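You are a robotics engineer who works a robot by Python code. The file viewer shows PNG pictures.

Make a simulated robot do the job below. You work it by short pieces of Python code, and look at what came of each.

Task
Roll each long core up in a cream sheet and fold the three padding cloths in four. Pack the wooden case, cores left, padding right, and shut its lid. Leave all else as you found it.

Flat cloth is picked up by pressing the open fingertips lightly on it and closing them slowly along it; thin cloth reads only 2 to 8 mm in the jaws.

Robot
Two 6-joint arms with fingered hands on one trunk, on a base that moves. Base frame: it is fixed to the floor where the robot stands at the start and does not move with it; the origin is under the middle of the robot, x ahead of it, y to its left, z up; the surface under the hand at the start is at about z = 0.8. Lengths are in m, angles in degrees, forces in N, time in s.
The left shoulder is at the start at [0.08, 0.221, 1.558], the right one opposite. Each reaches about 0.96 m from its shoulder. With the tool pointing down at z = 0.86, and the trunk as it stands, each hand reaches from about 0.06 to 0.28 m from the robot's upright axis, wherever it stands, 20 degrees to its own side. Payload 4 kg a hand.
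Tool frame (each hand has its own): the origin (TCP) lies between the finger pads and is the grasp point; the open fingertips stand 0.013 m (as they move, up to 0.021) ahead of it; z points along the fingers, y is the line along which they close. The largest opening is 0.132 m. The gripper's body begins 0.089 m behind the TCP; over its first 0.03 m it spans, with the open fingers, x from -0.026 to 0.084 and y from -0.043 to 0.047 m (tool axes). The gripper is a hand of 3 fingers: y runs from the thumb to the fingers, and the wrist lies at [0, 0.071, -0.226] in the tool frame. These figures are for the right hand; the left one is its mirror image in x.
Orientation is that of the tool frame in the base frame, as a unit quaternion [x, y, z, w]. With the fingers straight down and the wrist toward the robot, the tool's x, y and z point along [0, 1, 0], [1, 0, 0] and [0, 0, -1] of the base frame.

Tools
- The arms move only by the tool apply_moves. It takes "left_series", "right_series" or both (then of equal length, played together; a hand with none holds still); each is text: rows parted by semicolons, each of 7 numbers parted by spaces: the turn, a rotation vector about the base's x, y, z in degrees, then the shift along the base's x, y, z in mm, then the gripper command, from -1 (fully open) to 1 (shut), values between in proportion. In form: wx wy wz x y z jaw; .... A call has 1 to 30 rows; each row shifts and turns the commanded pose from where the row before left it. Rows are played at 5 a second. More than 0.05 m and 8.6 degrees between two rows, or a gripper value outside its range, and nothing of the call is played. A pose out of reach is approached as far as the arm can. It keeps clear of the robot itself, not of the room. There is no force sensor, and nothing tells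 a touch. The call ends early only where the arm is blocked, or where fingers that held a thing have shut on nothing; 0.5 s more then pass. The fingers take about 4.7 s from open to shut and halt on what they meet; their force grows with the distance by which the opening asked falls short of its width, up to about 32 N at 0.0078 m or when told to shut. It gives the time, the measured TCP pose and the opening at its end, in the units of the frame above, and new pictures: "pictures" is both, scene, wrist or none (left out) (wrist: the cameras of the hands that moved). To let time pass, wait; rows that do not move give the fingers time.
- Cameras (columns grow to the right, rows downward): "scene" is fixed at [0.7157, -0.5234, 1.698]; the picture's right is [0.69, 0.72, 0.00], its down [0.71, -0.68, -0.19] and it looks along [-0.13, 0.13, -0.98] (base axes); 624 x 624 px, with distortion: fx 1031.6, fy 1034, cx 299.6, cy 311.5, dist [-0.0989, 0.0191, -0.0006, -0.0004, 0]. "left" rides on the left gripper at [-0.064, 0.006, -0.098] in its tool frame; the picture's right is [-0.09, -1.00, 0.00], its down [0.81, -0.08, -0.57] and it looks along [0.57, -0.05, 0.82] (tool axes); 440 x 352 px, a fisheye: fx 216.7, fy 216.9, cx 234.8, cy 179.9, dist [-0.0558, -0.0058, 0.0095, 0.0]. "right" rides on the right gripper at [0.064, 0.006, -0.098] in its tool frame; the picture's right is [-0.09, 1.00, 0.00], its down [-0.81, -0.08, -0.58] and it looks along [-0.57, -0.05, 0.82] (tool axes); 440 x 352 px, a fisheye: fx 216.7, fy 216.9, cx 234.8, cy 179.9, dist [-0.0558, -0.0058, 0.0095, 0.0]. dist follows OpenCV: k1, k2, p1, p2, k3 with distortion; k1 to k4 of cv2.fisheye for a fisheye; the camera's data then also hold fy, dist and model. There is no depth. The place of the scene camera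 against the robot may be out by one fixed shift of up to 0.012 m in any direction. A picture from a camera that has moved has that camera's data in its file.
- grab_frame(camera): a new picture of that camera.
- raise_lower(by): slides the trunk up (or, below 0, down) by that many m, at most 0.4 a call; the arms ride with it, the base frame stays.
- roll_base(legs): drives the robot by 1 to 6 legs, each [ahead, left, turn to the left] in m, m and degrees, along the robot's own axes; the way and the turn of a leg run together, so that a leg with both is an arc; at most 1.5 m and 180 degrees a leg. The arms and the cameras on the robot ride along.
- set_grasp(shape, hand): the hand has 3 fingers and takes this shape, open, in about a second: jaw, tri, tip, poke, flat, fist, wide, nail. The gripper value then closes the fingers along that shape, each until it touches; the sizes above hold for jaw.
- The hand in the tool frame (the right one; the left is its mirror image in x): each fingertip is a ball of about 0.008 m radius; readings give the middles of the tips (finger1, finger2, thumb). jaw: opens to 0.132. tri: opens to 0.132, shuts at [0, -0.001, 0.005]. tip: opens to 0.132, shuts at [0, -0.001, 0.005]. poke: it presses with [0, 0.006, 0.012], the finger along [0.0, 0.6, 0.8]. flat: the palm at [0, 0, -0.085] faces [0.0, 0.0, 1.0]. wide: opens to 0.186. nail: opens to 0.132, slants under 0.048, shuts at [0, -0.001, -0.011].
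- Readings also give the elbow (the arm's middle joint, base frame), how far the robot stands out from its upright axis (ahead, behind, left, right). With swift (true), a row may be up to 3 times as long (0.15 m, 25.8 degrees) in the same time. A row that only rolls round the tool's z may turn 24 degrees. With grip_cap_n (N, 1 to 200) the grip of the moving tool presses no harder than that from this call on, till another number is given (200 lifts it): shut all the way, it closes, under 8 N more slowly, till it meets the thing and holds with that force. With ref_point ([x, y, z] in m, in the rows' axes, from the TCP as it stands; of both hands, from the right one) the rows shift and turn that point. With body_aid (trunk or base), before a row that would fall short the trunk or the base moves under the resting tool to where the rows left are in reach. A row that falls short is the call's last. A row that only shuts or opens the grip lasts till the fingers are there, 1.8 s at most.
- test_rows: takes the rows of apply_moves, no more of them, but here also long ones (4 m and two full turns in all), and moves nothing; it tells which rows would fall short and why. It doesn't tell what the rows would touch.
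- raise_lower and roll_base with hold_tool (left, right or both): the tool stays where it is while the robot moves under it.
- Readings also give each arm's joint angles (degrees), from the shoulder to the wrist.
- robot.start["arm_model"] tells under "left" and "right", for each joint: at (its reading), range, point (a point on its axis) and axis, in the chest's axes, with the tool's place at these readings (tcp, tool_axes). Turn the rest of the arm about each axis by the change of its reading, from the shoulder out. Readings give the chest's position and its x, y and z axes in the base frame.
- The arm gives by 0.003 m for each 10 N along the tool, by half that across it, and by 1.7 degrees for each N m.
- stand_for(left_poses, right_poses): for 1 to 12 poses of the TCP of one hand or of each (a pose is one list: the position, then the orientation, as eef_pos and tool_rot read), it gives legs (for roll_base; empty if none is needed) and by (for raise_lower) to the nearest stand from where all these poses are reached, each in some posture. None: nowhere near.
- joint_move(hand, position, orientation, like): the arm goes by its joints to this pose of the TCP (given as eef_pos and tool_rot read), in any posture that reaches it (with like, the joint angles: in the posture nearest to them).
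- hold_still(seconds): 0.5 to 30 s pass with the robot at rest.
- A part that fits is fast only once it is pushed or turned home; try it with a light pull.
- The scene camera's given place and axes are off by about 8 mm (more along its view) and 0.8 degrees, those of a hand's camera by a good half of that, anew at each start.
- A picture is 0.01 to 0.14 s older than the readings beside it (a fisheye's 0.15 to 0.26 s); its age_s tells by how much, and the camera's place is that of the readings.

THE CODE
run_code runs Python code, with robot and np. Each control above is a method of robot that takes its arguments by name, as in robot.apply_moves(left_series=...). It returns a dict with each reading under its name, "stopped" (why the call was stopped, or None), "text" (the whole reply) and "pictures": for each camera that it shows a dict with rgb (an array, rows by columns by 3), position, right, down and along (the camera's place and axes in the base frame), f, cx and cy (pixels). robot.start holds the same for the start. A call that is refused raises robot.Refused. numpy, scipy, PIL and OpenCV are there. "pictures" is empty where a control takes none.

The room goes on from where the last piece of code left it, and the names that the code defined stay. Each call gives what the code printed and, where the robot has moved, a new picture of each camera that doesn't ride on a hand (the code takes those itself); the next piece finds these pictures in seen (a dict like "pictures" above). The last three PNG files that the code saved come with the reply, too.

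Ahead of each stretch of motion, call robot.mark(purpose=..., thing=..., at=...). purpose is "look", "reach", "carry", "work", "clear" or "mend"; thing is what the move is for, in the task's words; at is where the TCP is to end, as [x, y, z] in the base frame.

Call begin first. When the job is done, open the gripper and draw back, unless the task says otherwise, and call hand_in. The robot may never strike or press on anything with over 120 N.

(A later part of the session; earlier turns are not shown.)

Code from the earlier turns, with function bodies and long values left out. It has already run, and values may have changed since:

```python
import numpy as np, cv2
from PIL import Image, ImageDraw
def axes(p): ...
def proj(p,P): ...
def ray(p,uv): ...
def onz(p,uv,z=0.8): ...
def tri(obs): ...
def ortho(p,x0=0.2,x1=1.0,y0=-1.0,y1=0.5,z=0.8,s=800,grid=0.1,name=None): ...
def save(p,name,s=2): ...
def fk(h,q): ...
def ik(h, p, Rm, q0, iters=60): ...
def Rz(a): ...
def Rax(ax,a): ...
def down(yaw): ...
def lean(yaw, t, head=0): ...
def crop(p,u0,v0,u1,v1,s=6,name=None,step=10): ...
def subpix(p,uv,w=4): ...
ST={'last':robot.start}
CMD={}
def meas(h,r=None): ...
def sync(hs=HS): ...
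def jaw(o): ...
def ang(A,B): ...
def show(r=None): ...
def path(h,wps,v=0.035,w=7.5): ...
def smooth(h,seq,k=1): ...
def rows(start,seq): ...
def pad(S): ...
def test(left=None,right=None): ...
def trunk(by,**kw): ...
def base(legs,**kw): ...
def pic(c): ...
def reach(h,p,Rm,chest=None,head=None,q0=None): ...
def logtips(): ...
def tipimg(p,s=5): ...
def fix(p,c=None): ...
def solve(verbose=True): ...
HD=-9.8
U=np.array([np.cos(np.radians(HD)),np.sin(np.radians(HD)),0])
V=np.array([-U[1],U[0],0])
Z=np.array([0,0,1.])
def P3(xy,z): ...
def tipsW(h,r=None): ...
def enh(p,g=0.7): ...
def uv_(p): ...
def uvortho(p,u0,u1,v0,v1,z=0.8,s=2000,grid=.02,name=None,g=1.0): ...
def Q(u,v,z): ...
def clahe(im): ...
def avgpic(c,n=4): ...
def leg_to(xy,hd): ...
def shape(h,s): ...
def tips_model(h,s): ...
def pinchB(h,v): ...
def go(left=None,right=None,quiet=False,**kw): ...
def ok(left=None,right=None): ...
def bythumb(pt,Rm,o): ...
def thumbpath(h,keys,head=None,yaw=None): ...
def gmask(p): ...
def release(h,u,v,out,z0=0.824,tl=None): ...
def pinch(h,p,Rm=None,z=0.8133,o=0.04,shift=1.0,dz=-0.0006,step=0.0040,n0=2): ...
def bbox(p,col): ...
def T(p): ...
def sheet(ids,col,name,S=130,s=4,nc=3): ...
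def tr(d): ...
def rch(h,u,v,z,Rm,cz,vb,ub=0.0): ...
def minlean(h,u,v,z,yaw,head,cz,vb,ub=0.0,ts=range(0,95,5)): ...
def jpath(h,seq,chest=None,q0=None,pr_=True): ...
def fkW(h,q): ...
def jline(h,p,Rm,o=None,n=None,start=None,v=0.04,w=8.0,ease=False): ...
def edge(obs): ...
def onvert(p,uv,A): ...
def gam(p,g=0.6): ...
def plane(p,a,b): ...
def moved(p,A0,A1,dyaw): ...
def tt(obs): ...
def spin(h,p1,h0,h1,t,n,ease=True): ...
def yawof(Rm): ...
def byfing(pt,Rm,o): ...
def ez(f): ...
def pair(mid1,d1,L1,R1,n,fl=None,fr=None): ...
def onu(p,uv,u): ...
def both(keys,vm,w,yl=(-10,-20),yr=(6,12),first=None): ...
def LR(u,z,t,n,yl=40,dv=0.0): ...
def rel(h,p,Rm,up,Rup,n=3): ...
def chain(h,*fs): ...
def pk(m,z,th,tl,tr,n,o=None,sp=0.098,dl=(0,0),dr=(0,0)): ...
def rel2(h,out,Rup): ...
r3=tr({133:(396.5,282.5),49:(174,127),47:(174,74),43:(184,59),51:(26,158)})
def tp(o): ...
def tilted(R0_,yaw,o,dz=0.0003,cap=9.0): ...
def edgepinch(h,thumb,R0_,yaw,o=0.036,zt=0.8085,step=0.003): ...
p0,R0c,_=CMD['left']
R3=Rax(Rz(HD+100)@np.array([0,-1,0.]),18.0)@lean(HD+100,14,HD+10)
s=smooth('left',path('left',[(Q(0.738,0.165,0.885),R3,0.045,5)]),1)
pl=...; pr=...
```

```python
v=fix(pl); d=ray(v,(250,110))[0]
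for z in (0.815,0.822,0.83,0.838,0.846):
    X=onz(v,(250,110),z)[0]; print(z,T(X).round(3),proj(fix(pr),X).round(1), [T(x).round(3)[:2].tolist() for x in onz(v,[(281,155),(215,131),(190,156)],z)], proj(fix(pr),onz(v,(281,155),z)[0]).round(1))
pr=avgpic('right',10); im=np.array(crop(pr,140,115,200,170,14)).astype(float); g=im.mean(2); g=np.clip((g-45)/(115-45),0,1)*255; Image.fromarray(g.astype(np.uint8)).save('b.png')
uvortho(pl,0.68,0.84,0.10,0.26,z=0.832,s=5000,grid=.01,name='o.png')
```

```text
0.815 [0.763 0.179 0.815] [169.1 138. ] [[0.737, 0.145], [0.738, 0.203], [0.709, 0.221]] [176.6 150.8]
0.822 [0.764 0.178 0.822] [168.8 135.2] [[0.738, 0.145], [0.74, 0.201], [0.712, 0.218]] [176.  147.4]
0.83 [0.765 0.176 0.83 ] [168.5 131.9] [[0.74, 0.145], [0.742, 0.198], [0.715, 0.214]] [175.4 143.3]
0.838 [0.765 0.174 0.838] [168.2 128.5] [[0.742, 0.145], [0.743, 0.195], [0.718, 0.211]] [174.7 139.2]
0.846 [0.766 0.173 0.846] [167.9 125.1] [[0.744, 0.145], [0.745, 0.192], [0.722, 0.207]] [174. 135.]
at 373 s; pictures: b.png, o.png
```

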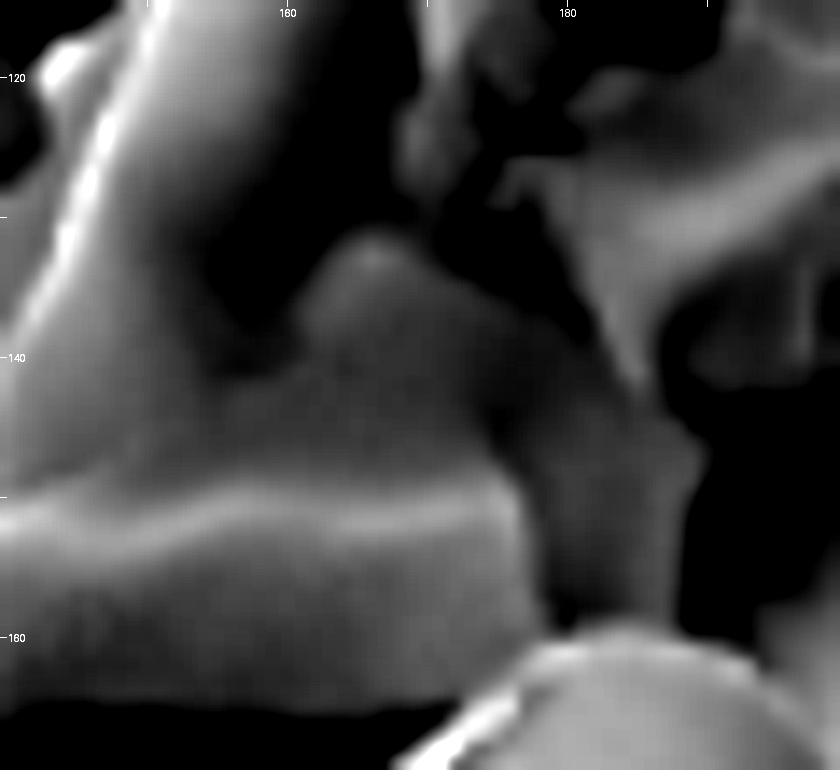

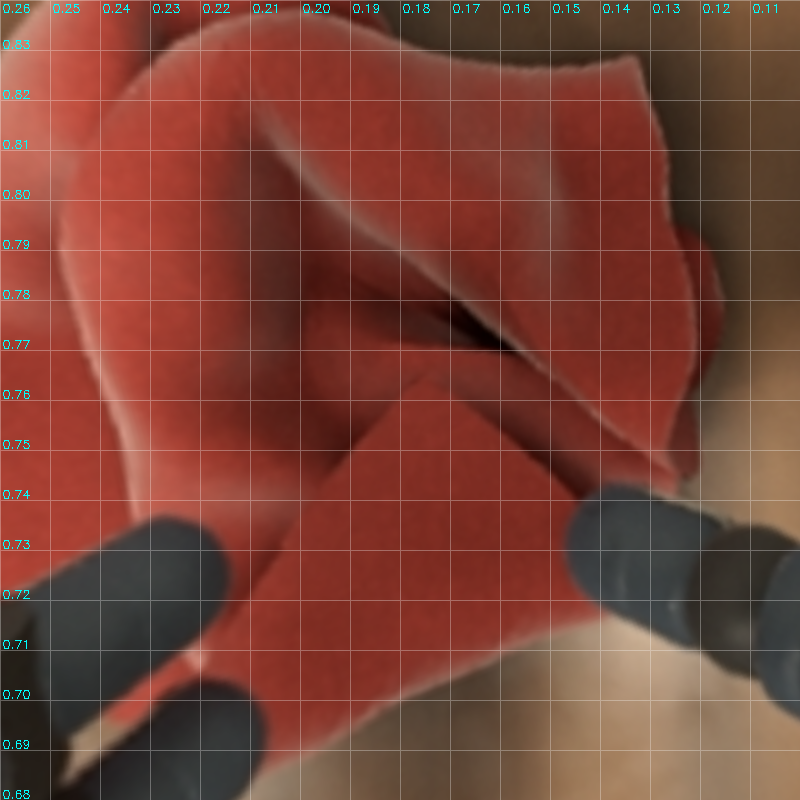

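```python
def sympinch(h,c,R0_,yaw,o,zt,step=0.003,cap=7.0):
    def pose(oo):
        Rm=tilted(R0_,yaw,oo,cap=cap); zz=(tp(oo)@Rm.T)[:,2]; return P3(c,zt-zz.min()),Rm,oo
    p,Rm,_=pose(o)
    s=path(h,[(p+0.03*Z,Rm,o,3),(p+0.010*Z,None,None,2),(p,None,None,2)])
    return s+[pose(oo) for oo in list(np.arange(o-step,0,-step))+[0,0,0]]
s=sympinch('left',Q(0.737,0.174,0),lean(HD+95,8,HD+5),95,0.038,0.8125)
if ok(s):
    robot.mark(purpose='reach',thing='corner of the red padding cloth',at=s[-1][0].tolist())
    go(s,grip_cap_n=18); pl=avgpic('left'); pr=avgpic('right'); save(gam(pl,.8),'l.png'); crop(gam(pr,.8),110,80,260,180,7,'r.png')
```

```text
22 rows: every row is in reach
left fingertips at the last pose, as now bent (base frame): [[0.77, 0.075, 0.818], [0.747, 0.078, 0.814], [0.753, 0.015, 0.81]]
t 378.4 stopped None base [0.0084, 0.0611, -9.9] chest z 1.286
left [0.7554 0.0466 0.8177] err mm [-0.5  0.6 -0.4] ang 0.2 open 0.0061 q [-6, 42, 0, 57, 31, -85, 99]
right [ 0.586  -0.1315  0.9794] err mm [ 0.   0.1 -0.3] ang 0.0 open 0.0398 q [2, -1, 0, 121, 66, -77, 48]
at 378 s; pictures: scene, l.png, r.png
```

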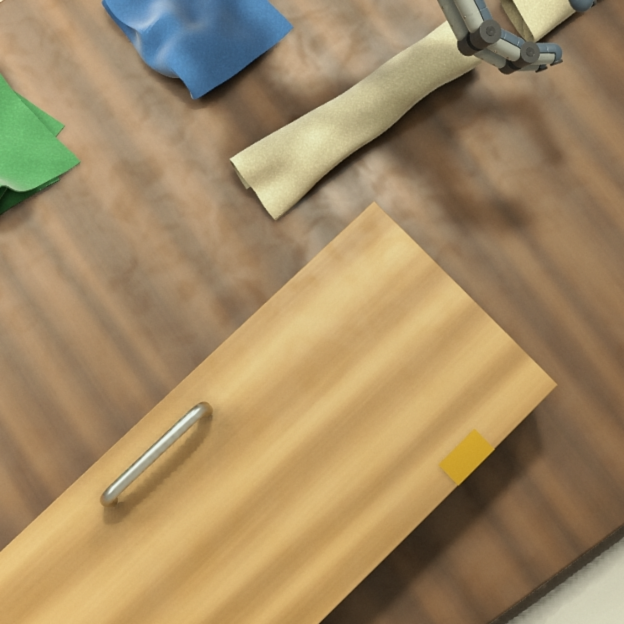

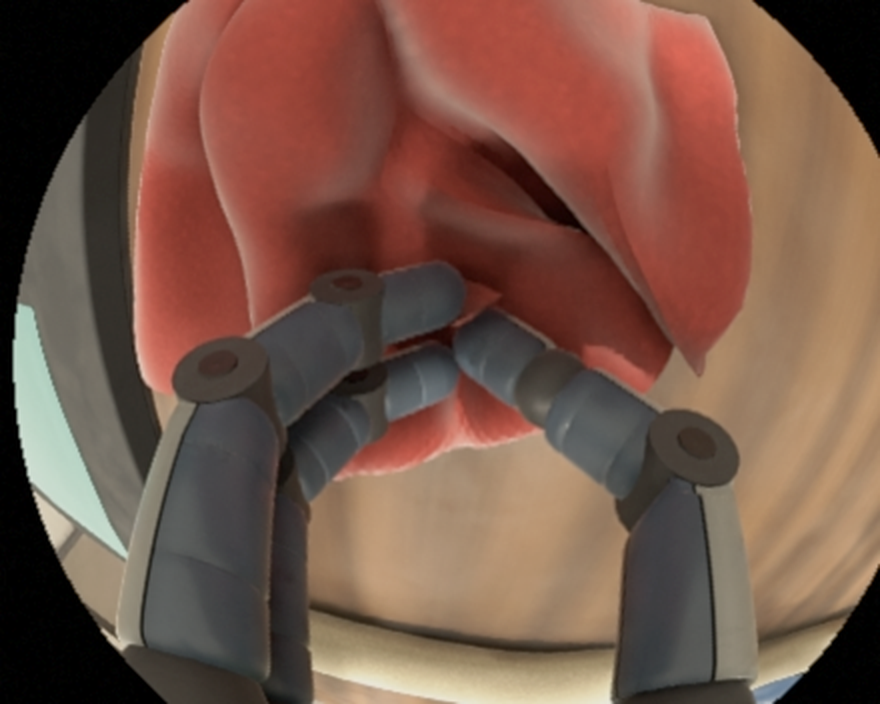

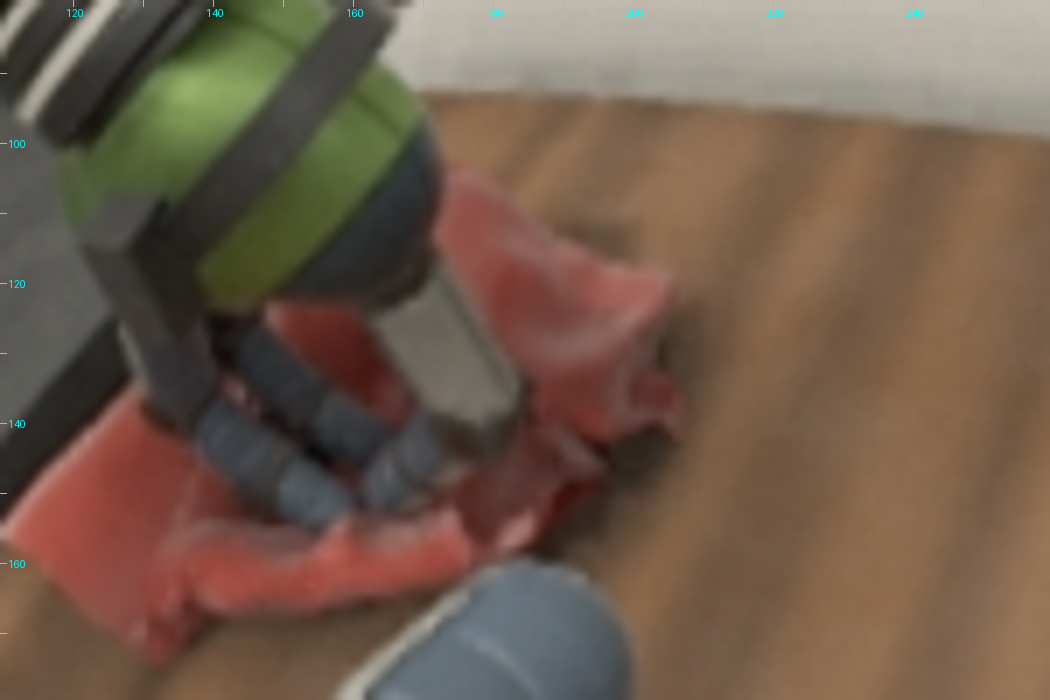

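```python
p0,R0c,_=CMD['left']
s=path('left',[(p0+0.016*Z-0.004*U,R0c,0.0,3),(p0+0.05*Z-0.025*U-0.008*V,None,None,3)])
robot.mark(purpose='carry',thing='red padding cloth',at=s[-1][0].tolist())
go(s); pl=avgpic('left'); pr=avgpic('right'); save(gam(pl,.8),'l.png'); crop(gam(pr,.8),100,80,250,190,7,'r.png')
```

```text
t 380.1 stopped None base [0.0084, 0.061, -9.9] chest z 1.286
left [0.729  0.0431 0.867 ] err mm [-0.9  0.7 -1.1] ang 0.3 open 0.0058 q [-7, 39, 0, 71, 31, -94, 105]
right [ 0.5859 -0.1316  0.9794] err mm [-0.1  0.  -0.3] ang 0.0 open 0.0398 q [2, -1, 0, 121, 66, -77, 48]
at 380 s; pictures: scene, l.png, r.png
```

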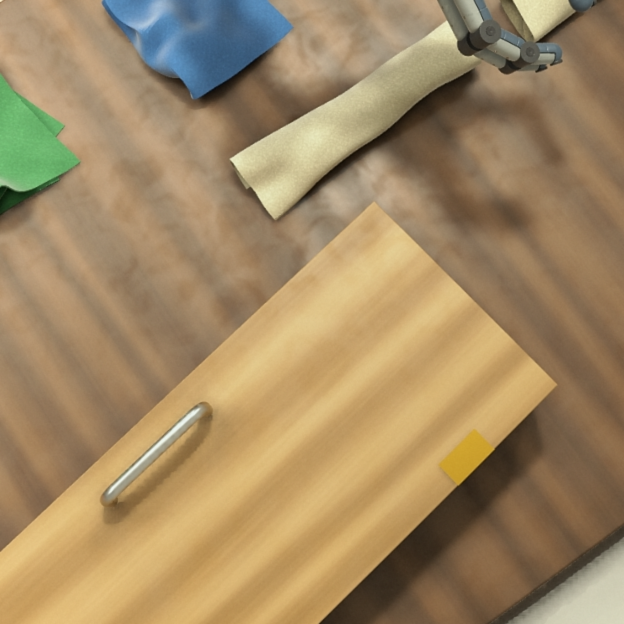

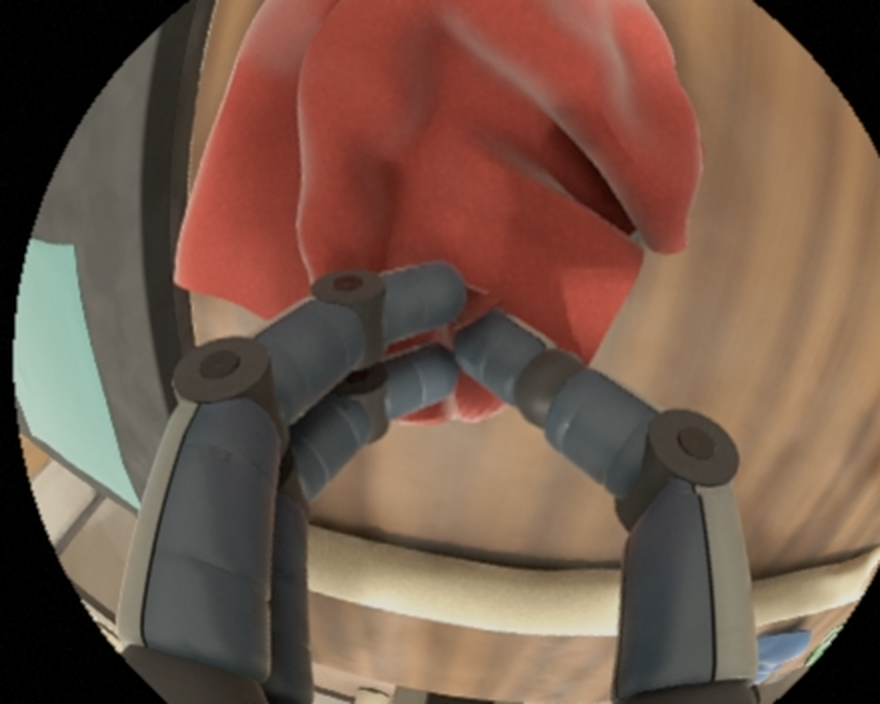

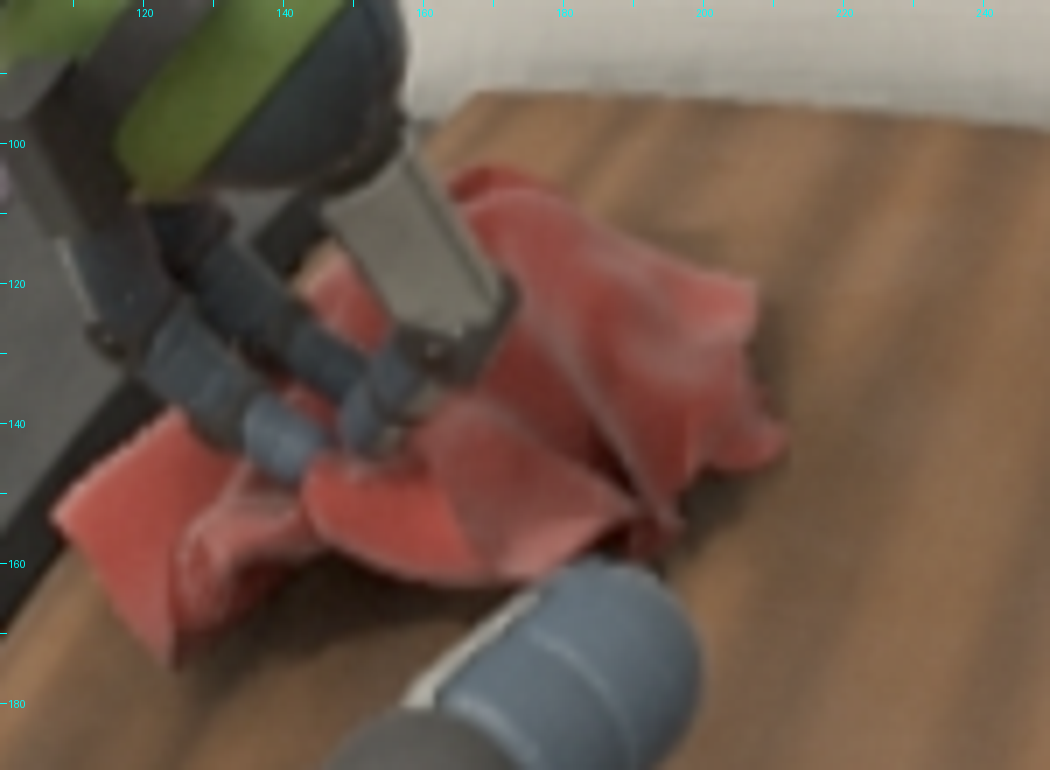

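```python
robot.mark(purpose='carry',thing='red padding cloth',at=(CMD['left'][0]+[0,0,0.29]).tolist())
r=trunk(1.575-ST['last']['chest position'][2],hold_tool='right'); print([l for l in r['text'].split('\n') if 'reach' in l])
pl=avgpic('left',2); pr=avgpic('right',2); save(gam(pl,.8),'l.png'); save(gam(pr,.8),'r.png')
q0=ST['last']['left_joint angles']
for P in ((0.56,0.17,1.25),(0.50,0.15,1.25)):
  for yaw in (30,60,95,125,150):
    g=[t for t in range(0,85,5) if reach('left',Q(*P),lean(HD+yaw,t,HD+5),q0=q0)[1]<1e-3]; print(P,yaw,(g[0],g[-1]) if g else None)
```

```text
t 384.9 stopped None base [0.0084, 0.0611, -9.9] chest z 1.5732
left [0.7296 0.0427 1.1557] err mm [0. 0. 0.] ang 0.0 open 0.0054 q [-7, 39, 0, 71, 31, -94, 106]
right [ 0.5862 -0.1319  0.9786] err mm [0. 0. 0.] ang 0.0 open 0.0398 q [3, 0, 0, 71, 84, -63, -3]
[]
(0.56, 0.17, 1.25) 30 (55, 80)
(0.56, 0.17, 1.25) 60 (40, 80)
(0.56, 0.17, 1.25) 95 (10, 80)
(0.56, 0.17, 1.25) 125 (0, 80)
(0.56, 0.17, 1.25) 150 (0, 80)
(0.5, 0.15, 1.25) 30 (60, 80)
(0.5, 0.15, 1.25) 60 (40, 80)
(0.5, 0.15, 1.25) 95 (10, 80)
(0.5, 0.15, 1.25) 125 (0, 80)
(0.5, 0.15, 1.25) 150 (0, 80)
at 387 s; pictures: scene, l.png, r.png
```

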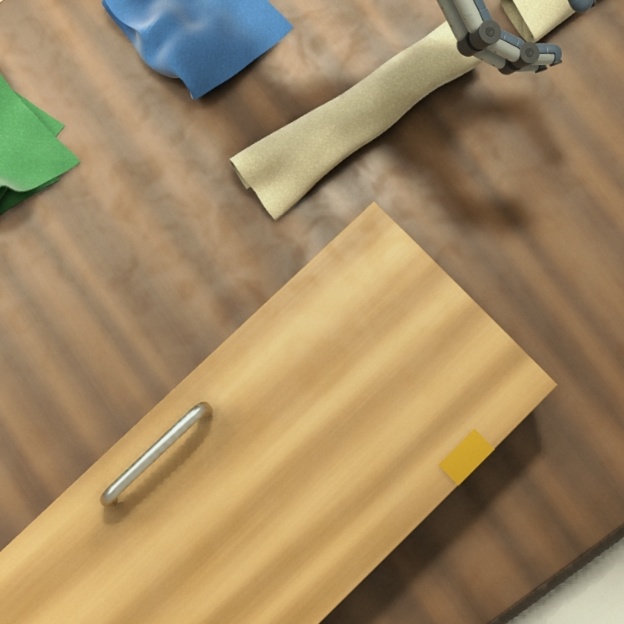

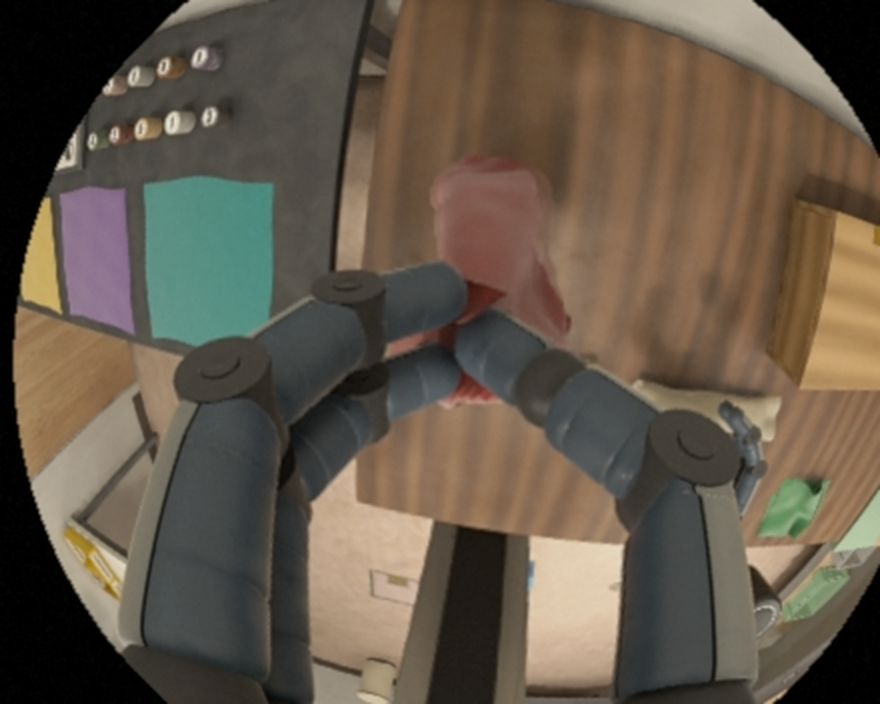

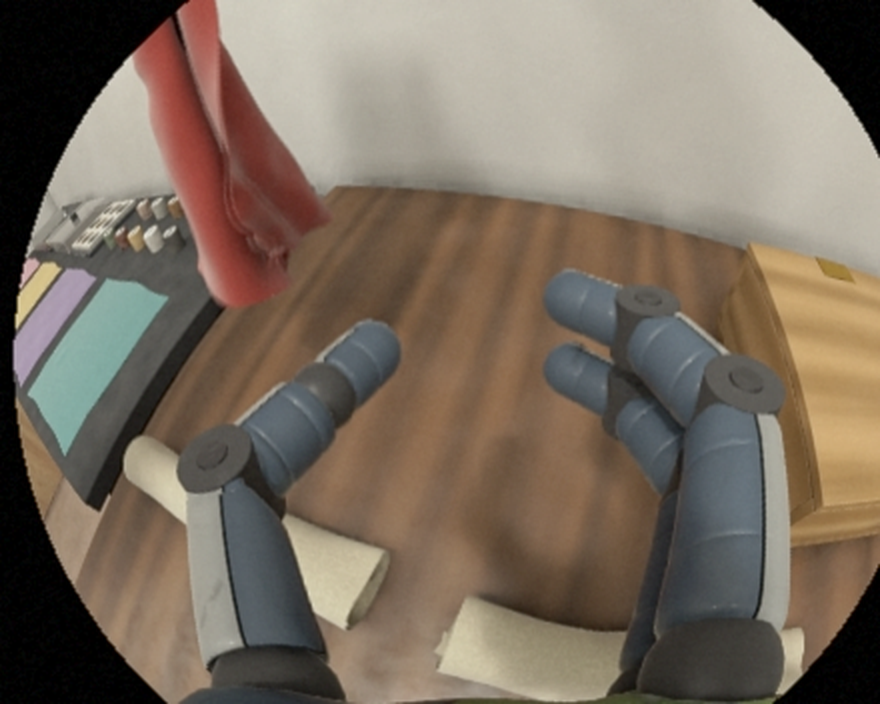

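```python
sl=smooth('left',path('left',[(Q(0.67,0.165,1.235),lean(HD+95,20,HD+15),None,4),(Q(0.56,0.15,1.27),lean(HD+95,16,HD+5),None,6)]),2)
sr=smooth('right',jline('right',Q(0.45,-0.01,1.04),lean(HD+52-90,76,HD+52),0.036,n=10),2)
if ok(sl,sr):
    robot.mark(purpose='carry',thing='red padding cloth',at=sl[-1][0].tolist())
    go(sl,sr)
```

```text
10 rows: every row is in reach
left fingertips at the last pose, as now bent (base frame): [[0.591, 0.06, 1.27], [0.568, 0.062, 1.263], [0.577, 0.047, 1.269]]
right fingertips at the last pose, as now bent (base frame): [[0.466, -0.101, 1.052], [0.462, -0.105, 1.028], [0.425, -0.061, 1.04]]
t 389.6 stopped None base [0.0084, 0.061, -9.9] chest z 1.5731
left [0.5774 0.0527 1.2707] err mm [0.  0.2 0.7] ang 0.5 open 0.0053 q [-9, 22, 0, 120, 37, -111, 123]
right [ 0.4414 -0.0857  1.0407] err mm [-0.3  0.7  0.7] ang 0.2 open 0.0359 q [13, -10, 0, 90, 76, -103, -5]
at 390 s; pictures: scene
```

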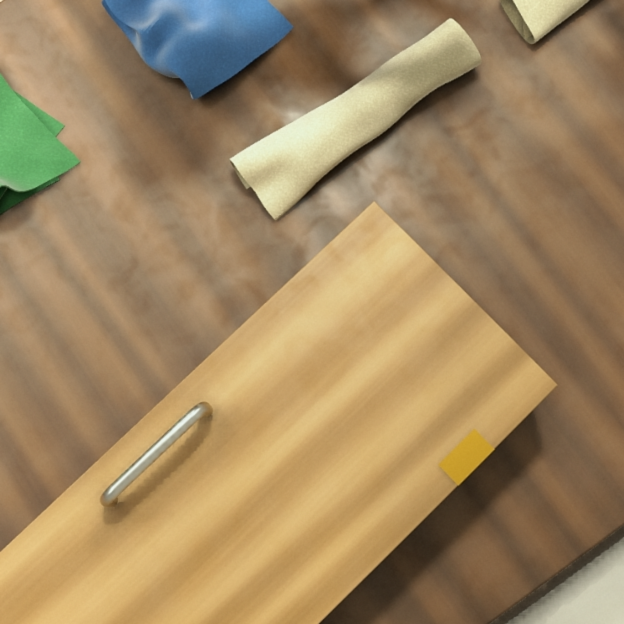

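```python
pl=avgpic('left',3); pr=avgpic('right',3); save(gam(pl,.8),'l.png'); save(gam(pr,.7),'r.png'); crop(gam(pr,.7),150,0,300,160,7,'a.png')
```

```text
at 394 s; pictures: l.png, r.png, a.png
```

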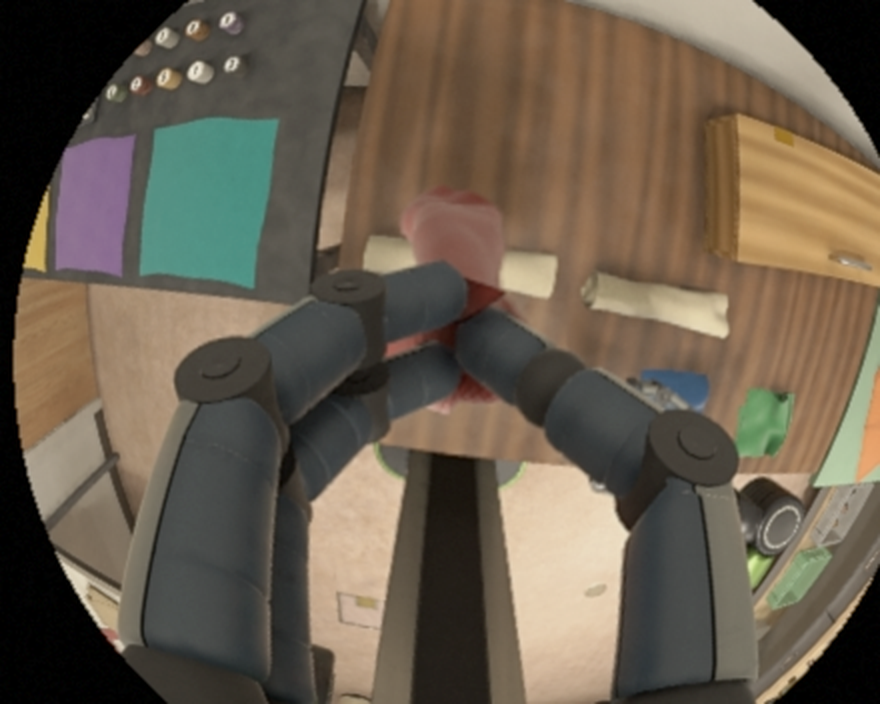

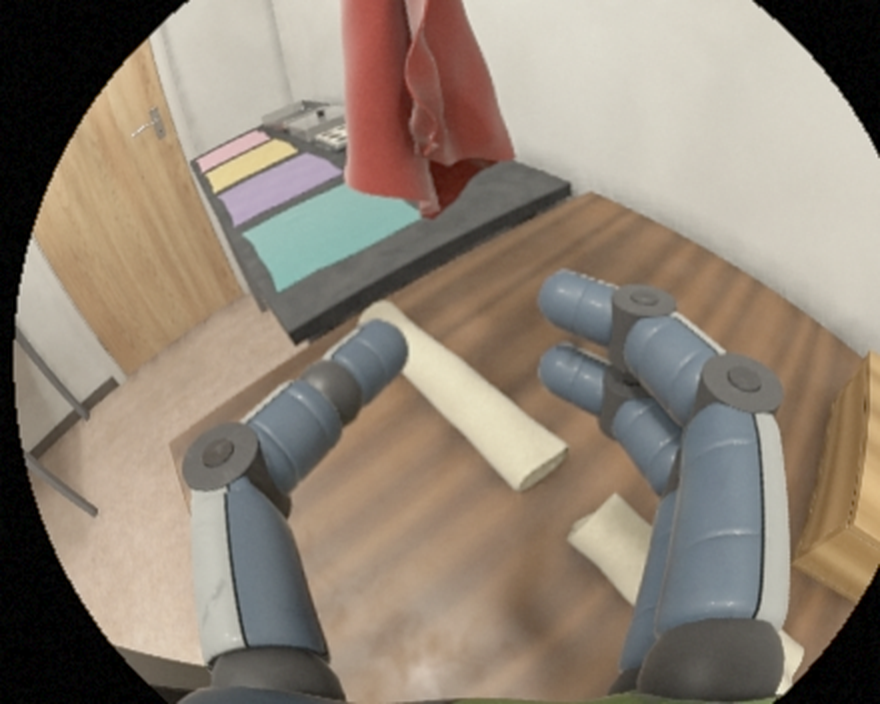

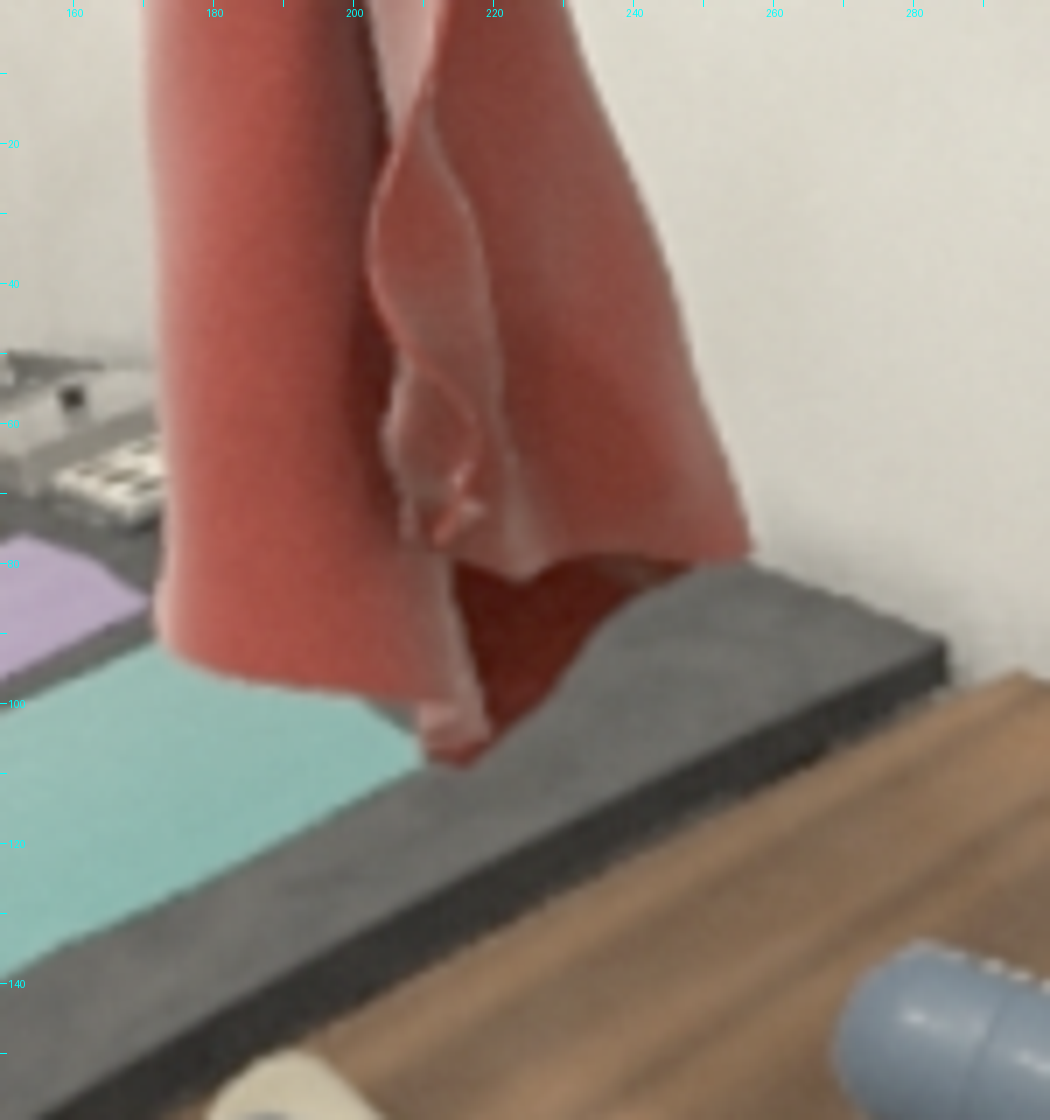

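```python
A2=meas('left')[0]; v=fix(pr); PRa=pr; d=ray(v,(213,76))[0]
for t in np.arange(0.2,0.31,0.02):
    X=v['position']+t*d; print(round(t,2),T(X).round(3),np.linalg.norm(X-A2).round(3),proj(fix(pl),X).round(0))
X=v['position']+0.245*d
RB=lean(HD+56-90,76,HD+56)
s=smooth('right',path('right',[(X+0.015*Z-0.07*RB[:,2],RB,0.036,5)]),1)
if ok(None,s):
    robot.mark(purpose='reach',thing='second corner of the red padding cloth',at=X.tolist())
    go(None,s); pr=avgpic('right',3); save(gam(pr,.7),'r.png'); crop(gam(pr,.7),170,40,300,180,7,'a.png')
```

```text
0.2 [0.504 0.086 1.055] 0.232 [265. 169.]
0.22 [0.514 0.102 1.048] 0.233 [256. 160.]
0.24 [0.523 0.118 1.041] 0.235 [247. 152.]
0.26 [0.533 0.134 1.034] 0.239 [238. 143.]
0.28 [0.543 0.15  1.026] 0.245 [229. 135.]
0.3 [0.552 0.166 1.019] 0.252 [220. 127.]
5 rows: every row is in reach
right fingertips at the last pose, as now bent (base frame): [[0.516, -0.029, 1.083], [0.512, -0.033, 1.059], [0.475, 0.005, 1.071]]
t 395.1 stopped None base [0.0084, 0.0611, -9.9] chest z 1.5731
left [0.5778 0.0529 1.2707] err mm [0.4 0.4 0.7] ang 0.5 open 0.0053 q [-9, 22, 0, 120, 37, -111, 123]
right [ 0.4917 -0.0176  1.0718] err mm [-0.2  0.4  1.1] ang 0.3 open 0.0365 q [-1, -5, 0, 90, 78, -95, 2]
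at 395 s; pictures: scene, r.png, a.png
```

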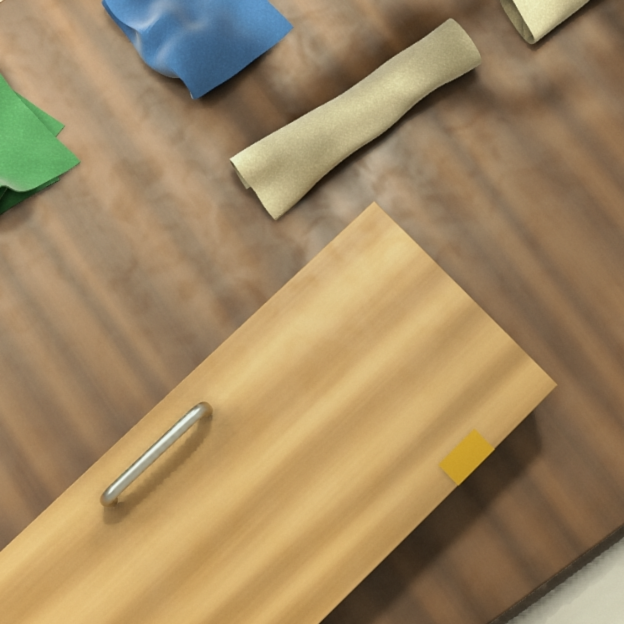

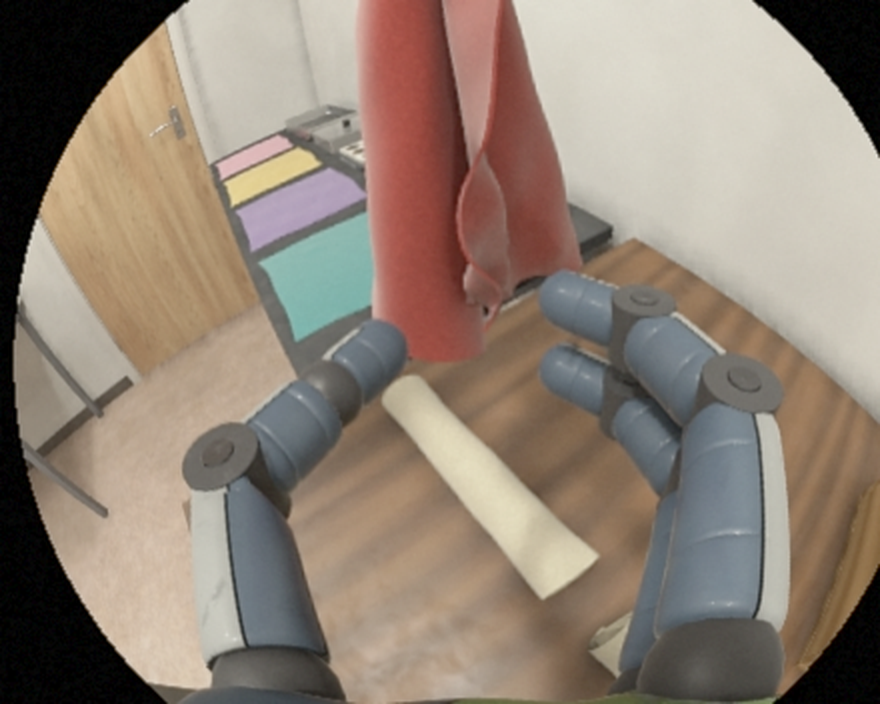

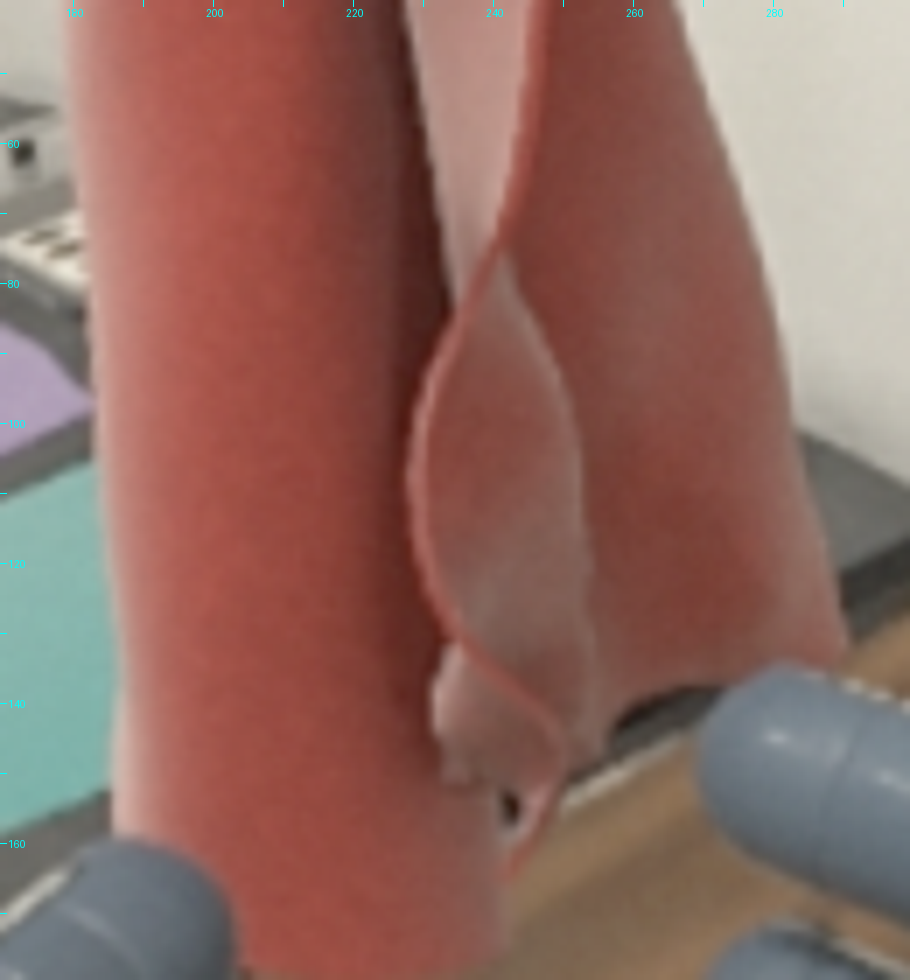

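```python
Pr,Rr_=meas('right')
for nm,a,b in [('tip',(212,77),(242,166)),('bend',(217.5,60),(249,145)),('wave',(203,35),(228.5,107)),('cross',(208,17),(241,75)),('back',(224,82),(255,148)),('back2',(205,61),(232,140)),('flute bottom',(188,98),(218,180)),('right flute',(257,78),(291,134)),('lowest',(215,108),(242,172))]:
    X=tri([(fix(PRa),a),(fix(pr),b)]); print(nm,T(X[0]).round(3),np.linalg.norm(X[0]-A2).round(3),np.round(np.array(X[1])*1000,1),'tool',(Rr_.T@(X[0]-Pr)*1000).round(0))
crop(gam(pr,.7),190,110,280,195,10,'a.png')
```

```text
tip [0.502 0.083 1.055] 0.233 [1. 1.] tool [-11.   3.  25.]
bend [0.509 0.082 1.07 ] 0.218 [0.3 0.3] tool [ 5.  9. 25.]
wave [0.503 0.092 1.095] 0.193 [0.1 0.1] tool [30. -1. 23.]
cross [0.513 0.094 1.112] 0.175 [1.1 1.1] tool [48.  6. 26.]
back [0.537 0.115 1.03 ] 0.245 [2.1 2.1] tool [-24.  13.  76.]
back2 [0.504 0.095 1.069] 0.217 [0.7 0.7] tool [ 5. -2. 33.]
flute bottom [0.487 0.101 1.035] 0.252 [4.7 4.7] tool [-29. -20.  36.]
right flute [0.591 0.12  1.017] 0.258 [1.3 1.3] tool [-29.  56. 113.]
lowest [0.528 0.128 0.993] 0.28 [2.8 2.8] tool [-58.  -1.  90.]
at 395 s; pictures: a.png
```

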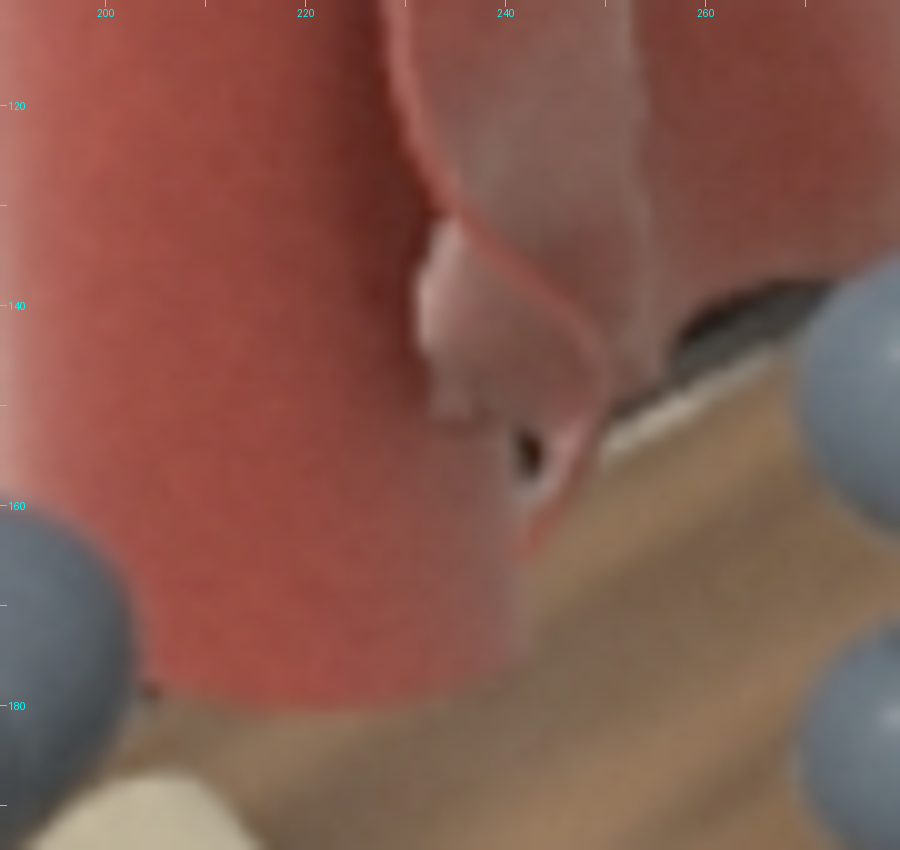

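```python
Rm=CMD['right'][1]; G2=CMD['right'][0]+Rm@np.array([0.006,0.005,0.036])
s=path('right',[(G2,Rm,0.026,4),(None,None,None,1),(None,None,0.0,6),(None,None,None,2)])
robot.mark(purpose='reach',thing='second corner of the red padding cloth',at=G2.tolist())
go(None,s,grip_cap_n=18); pr=avgpic('right',3); save(gam(pr,.7),'r.png'); crop(gam(pr,.7),170,90,300,240,6,'a.png'); print(np.linalg.norm(meas('left')[0]-meas('right')[0]))
```

```text
t 398.4 stopped None base [0.0084, 0.0611, -9.9] chest z 1.5731
left [0.5778 0.0528 1.2706] err mm [0.4 0.3 0.6] ang 0.5 open 0.0053 q [-9, 22, 0, 120, 37, -111, 123]
right [0.5208 0.005  1.0695] err mm [0.1 0.2 1.6] ang 0.4 open 0.0103 q [-5, -1, 0, 85, 79, -91, 3]
0.2144179330186727
at 399 s; pictures: scene, r.png, a.png
```

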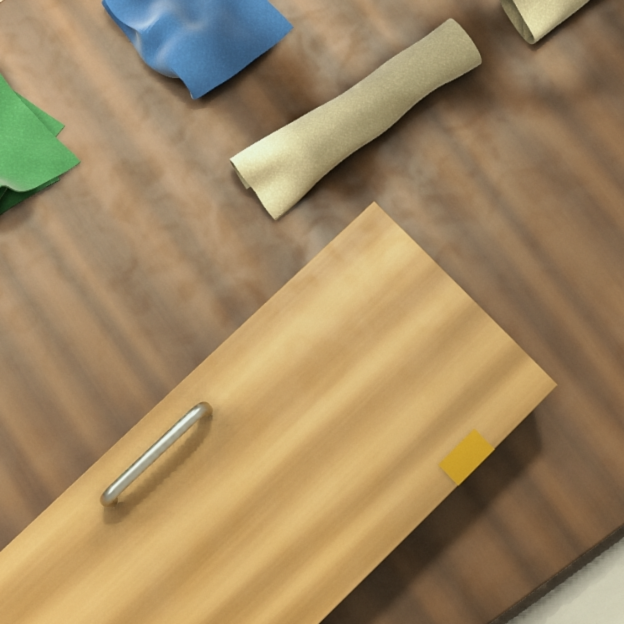

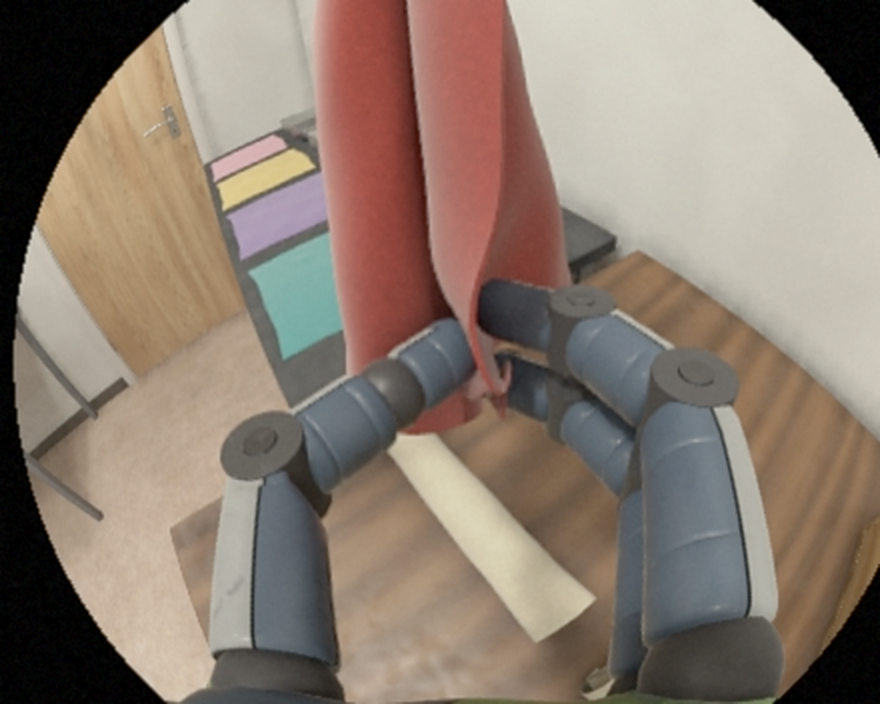

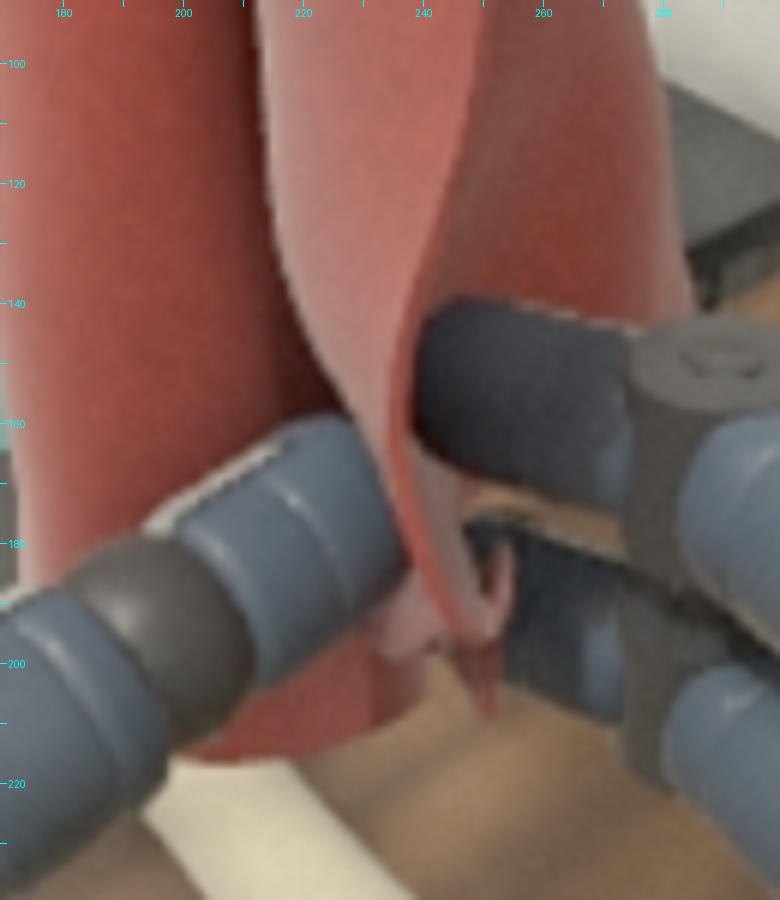

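```python
print(yawof(CMD['left'][1]),yawof(CMD['right'][1]))
sl,sr=pair(Q(0.45,0.08,1.15),0.214*V,((95,16,5),(105,14,5)),((-34,76,56),(0,64,6)),16)
for h,s in (('left',sl),('right',sr)):
    j=jpath(h,s,pr_=False); print([np.round(q).astype(int).tolist() for q,e in j[::4]+j[-1:]],round(max(e for q,e in j),3))
if ok(sl,sr):
    robot.mark(purpose='work',thing='spread the red padding cloth',at=sr[-1][0].tolist())
    go(sl,sr)
```

```text
(np.float64(95.0), np.float64(16.000000000000018), np.float64(5.000000000000003)) (np.float64(-34.00235688669936), np.float64(75.99997204737089), np.float64(55.99966742858844))
[[-9, 22, 0, 119, 37, -110, 122], [-7, 17, 0, 123, 38, -110, 123], [-5, 8, 0, 128, 37, -105, 121], [-5, -1, 0, 130, 35, -98, 119], [-6, -5, 0, 131, 34, -95, 119]] 0.0
[[-4, -1, 0, 85, 77, -90, 2], [-4, -11, 0, 102, 62, -83, 0], [-8, -20, 0, 121, 37, -77, 5], [-20, -22, 0, 132, 8, -82, 19], [-27, -21, 0, 134, -5, -90, 24]] 0.0
16 rows: every row is in reach
left fingertips at the last pose, as now bent (base frame): [[0.487, 0.117, 1.149], [0.464, 0.115, 1.143], [0.476, 0.102, 1.149]]
right fingertips at the last pose, as now bent (base frame): [[0.446, -0.091, 1.158], [0.444, -0.115, 1.157], [0.436, -0.101, 1.146]]
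t 402.5 stopped None base [0.0084, 0.061, -9.9] chest z 1.5731
left [0.4748 0.1089 1.1509] err mm [-0.5  1.2  0.9] ang 0.4 open 0.0052 q [-6, -6, 0, 132, 34, -95, 119]
right [ 0.4383 -0.1023  1.1522] err mm [-0.5  0.9  2.2] ang 0.3 open 0.0068 q [-28, -21, 0, 135, -5, -90, 24]
at 403 s; pictures: scene
```

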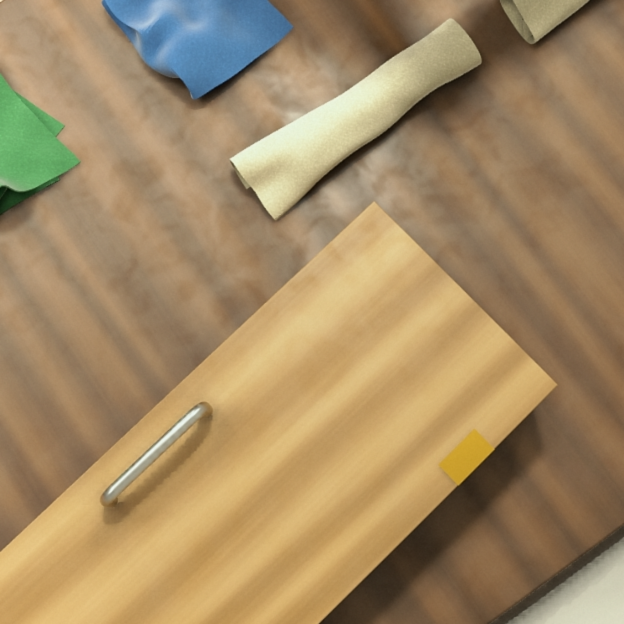

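```python
pl=avgpic('left',3); pr=avgpic('right',3); save(gam(pl,.8),'l.png'); save(gam(pr,.7),'r.png')
```

```text
at 404 s; pictures: l.png, r.png
```

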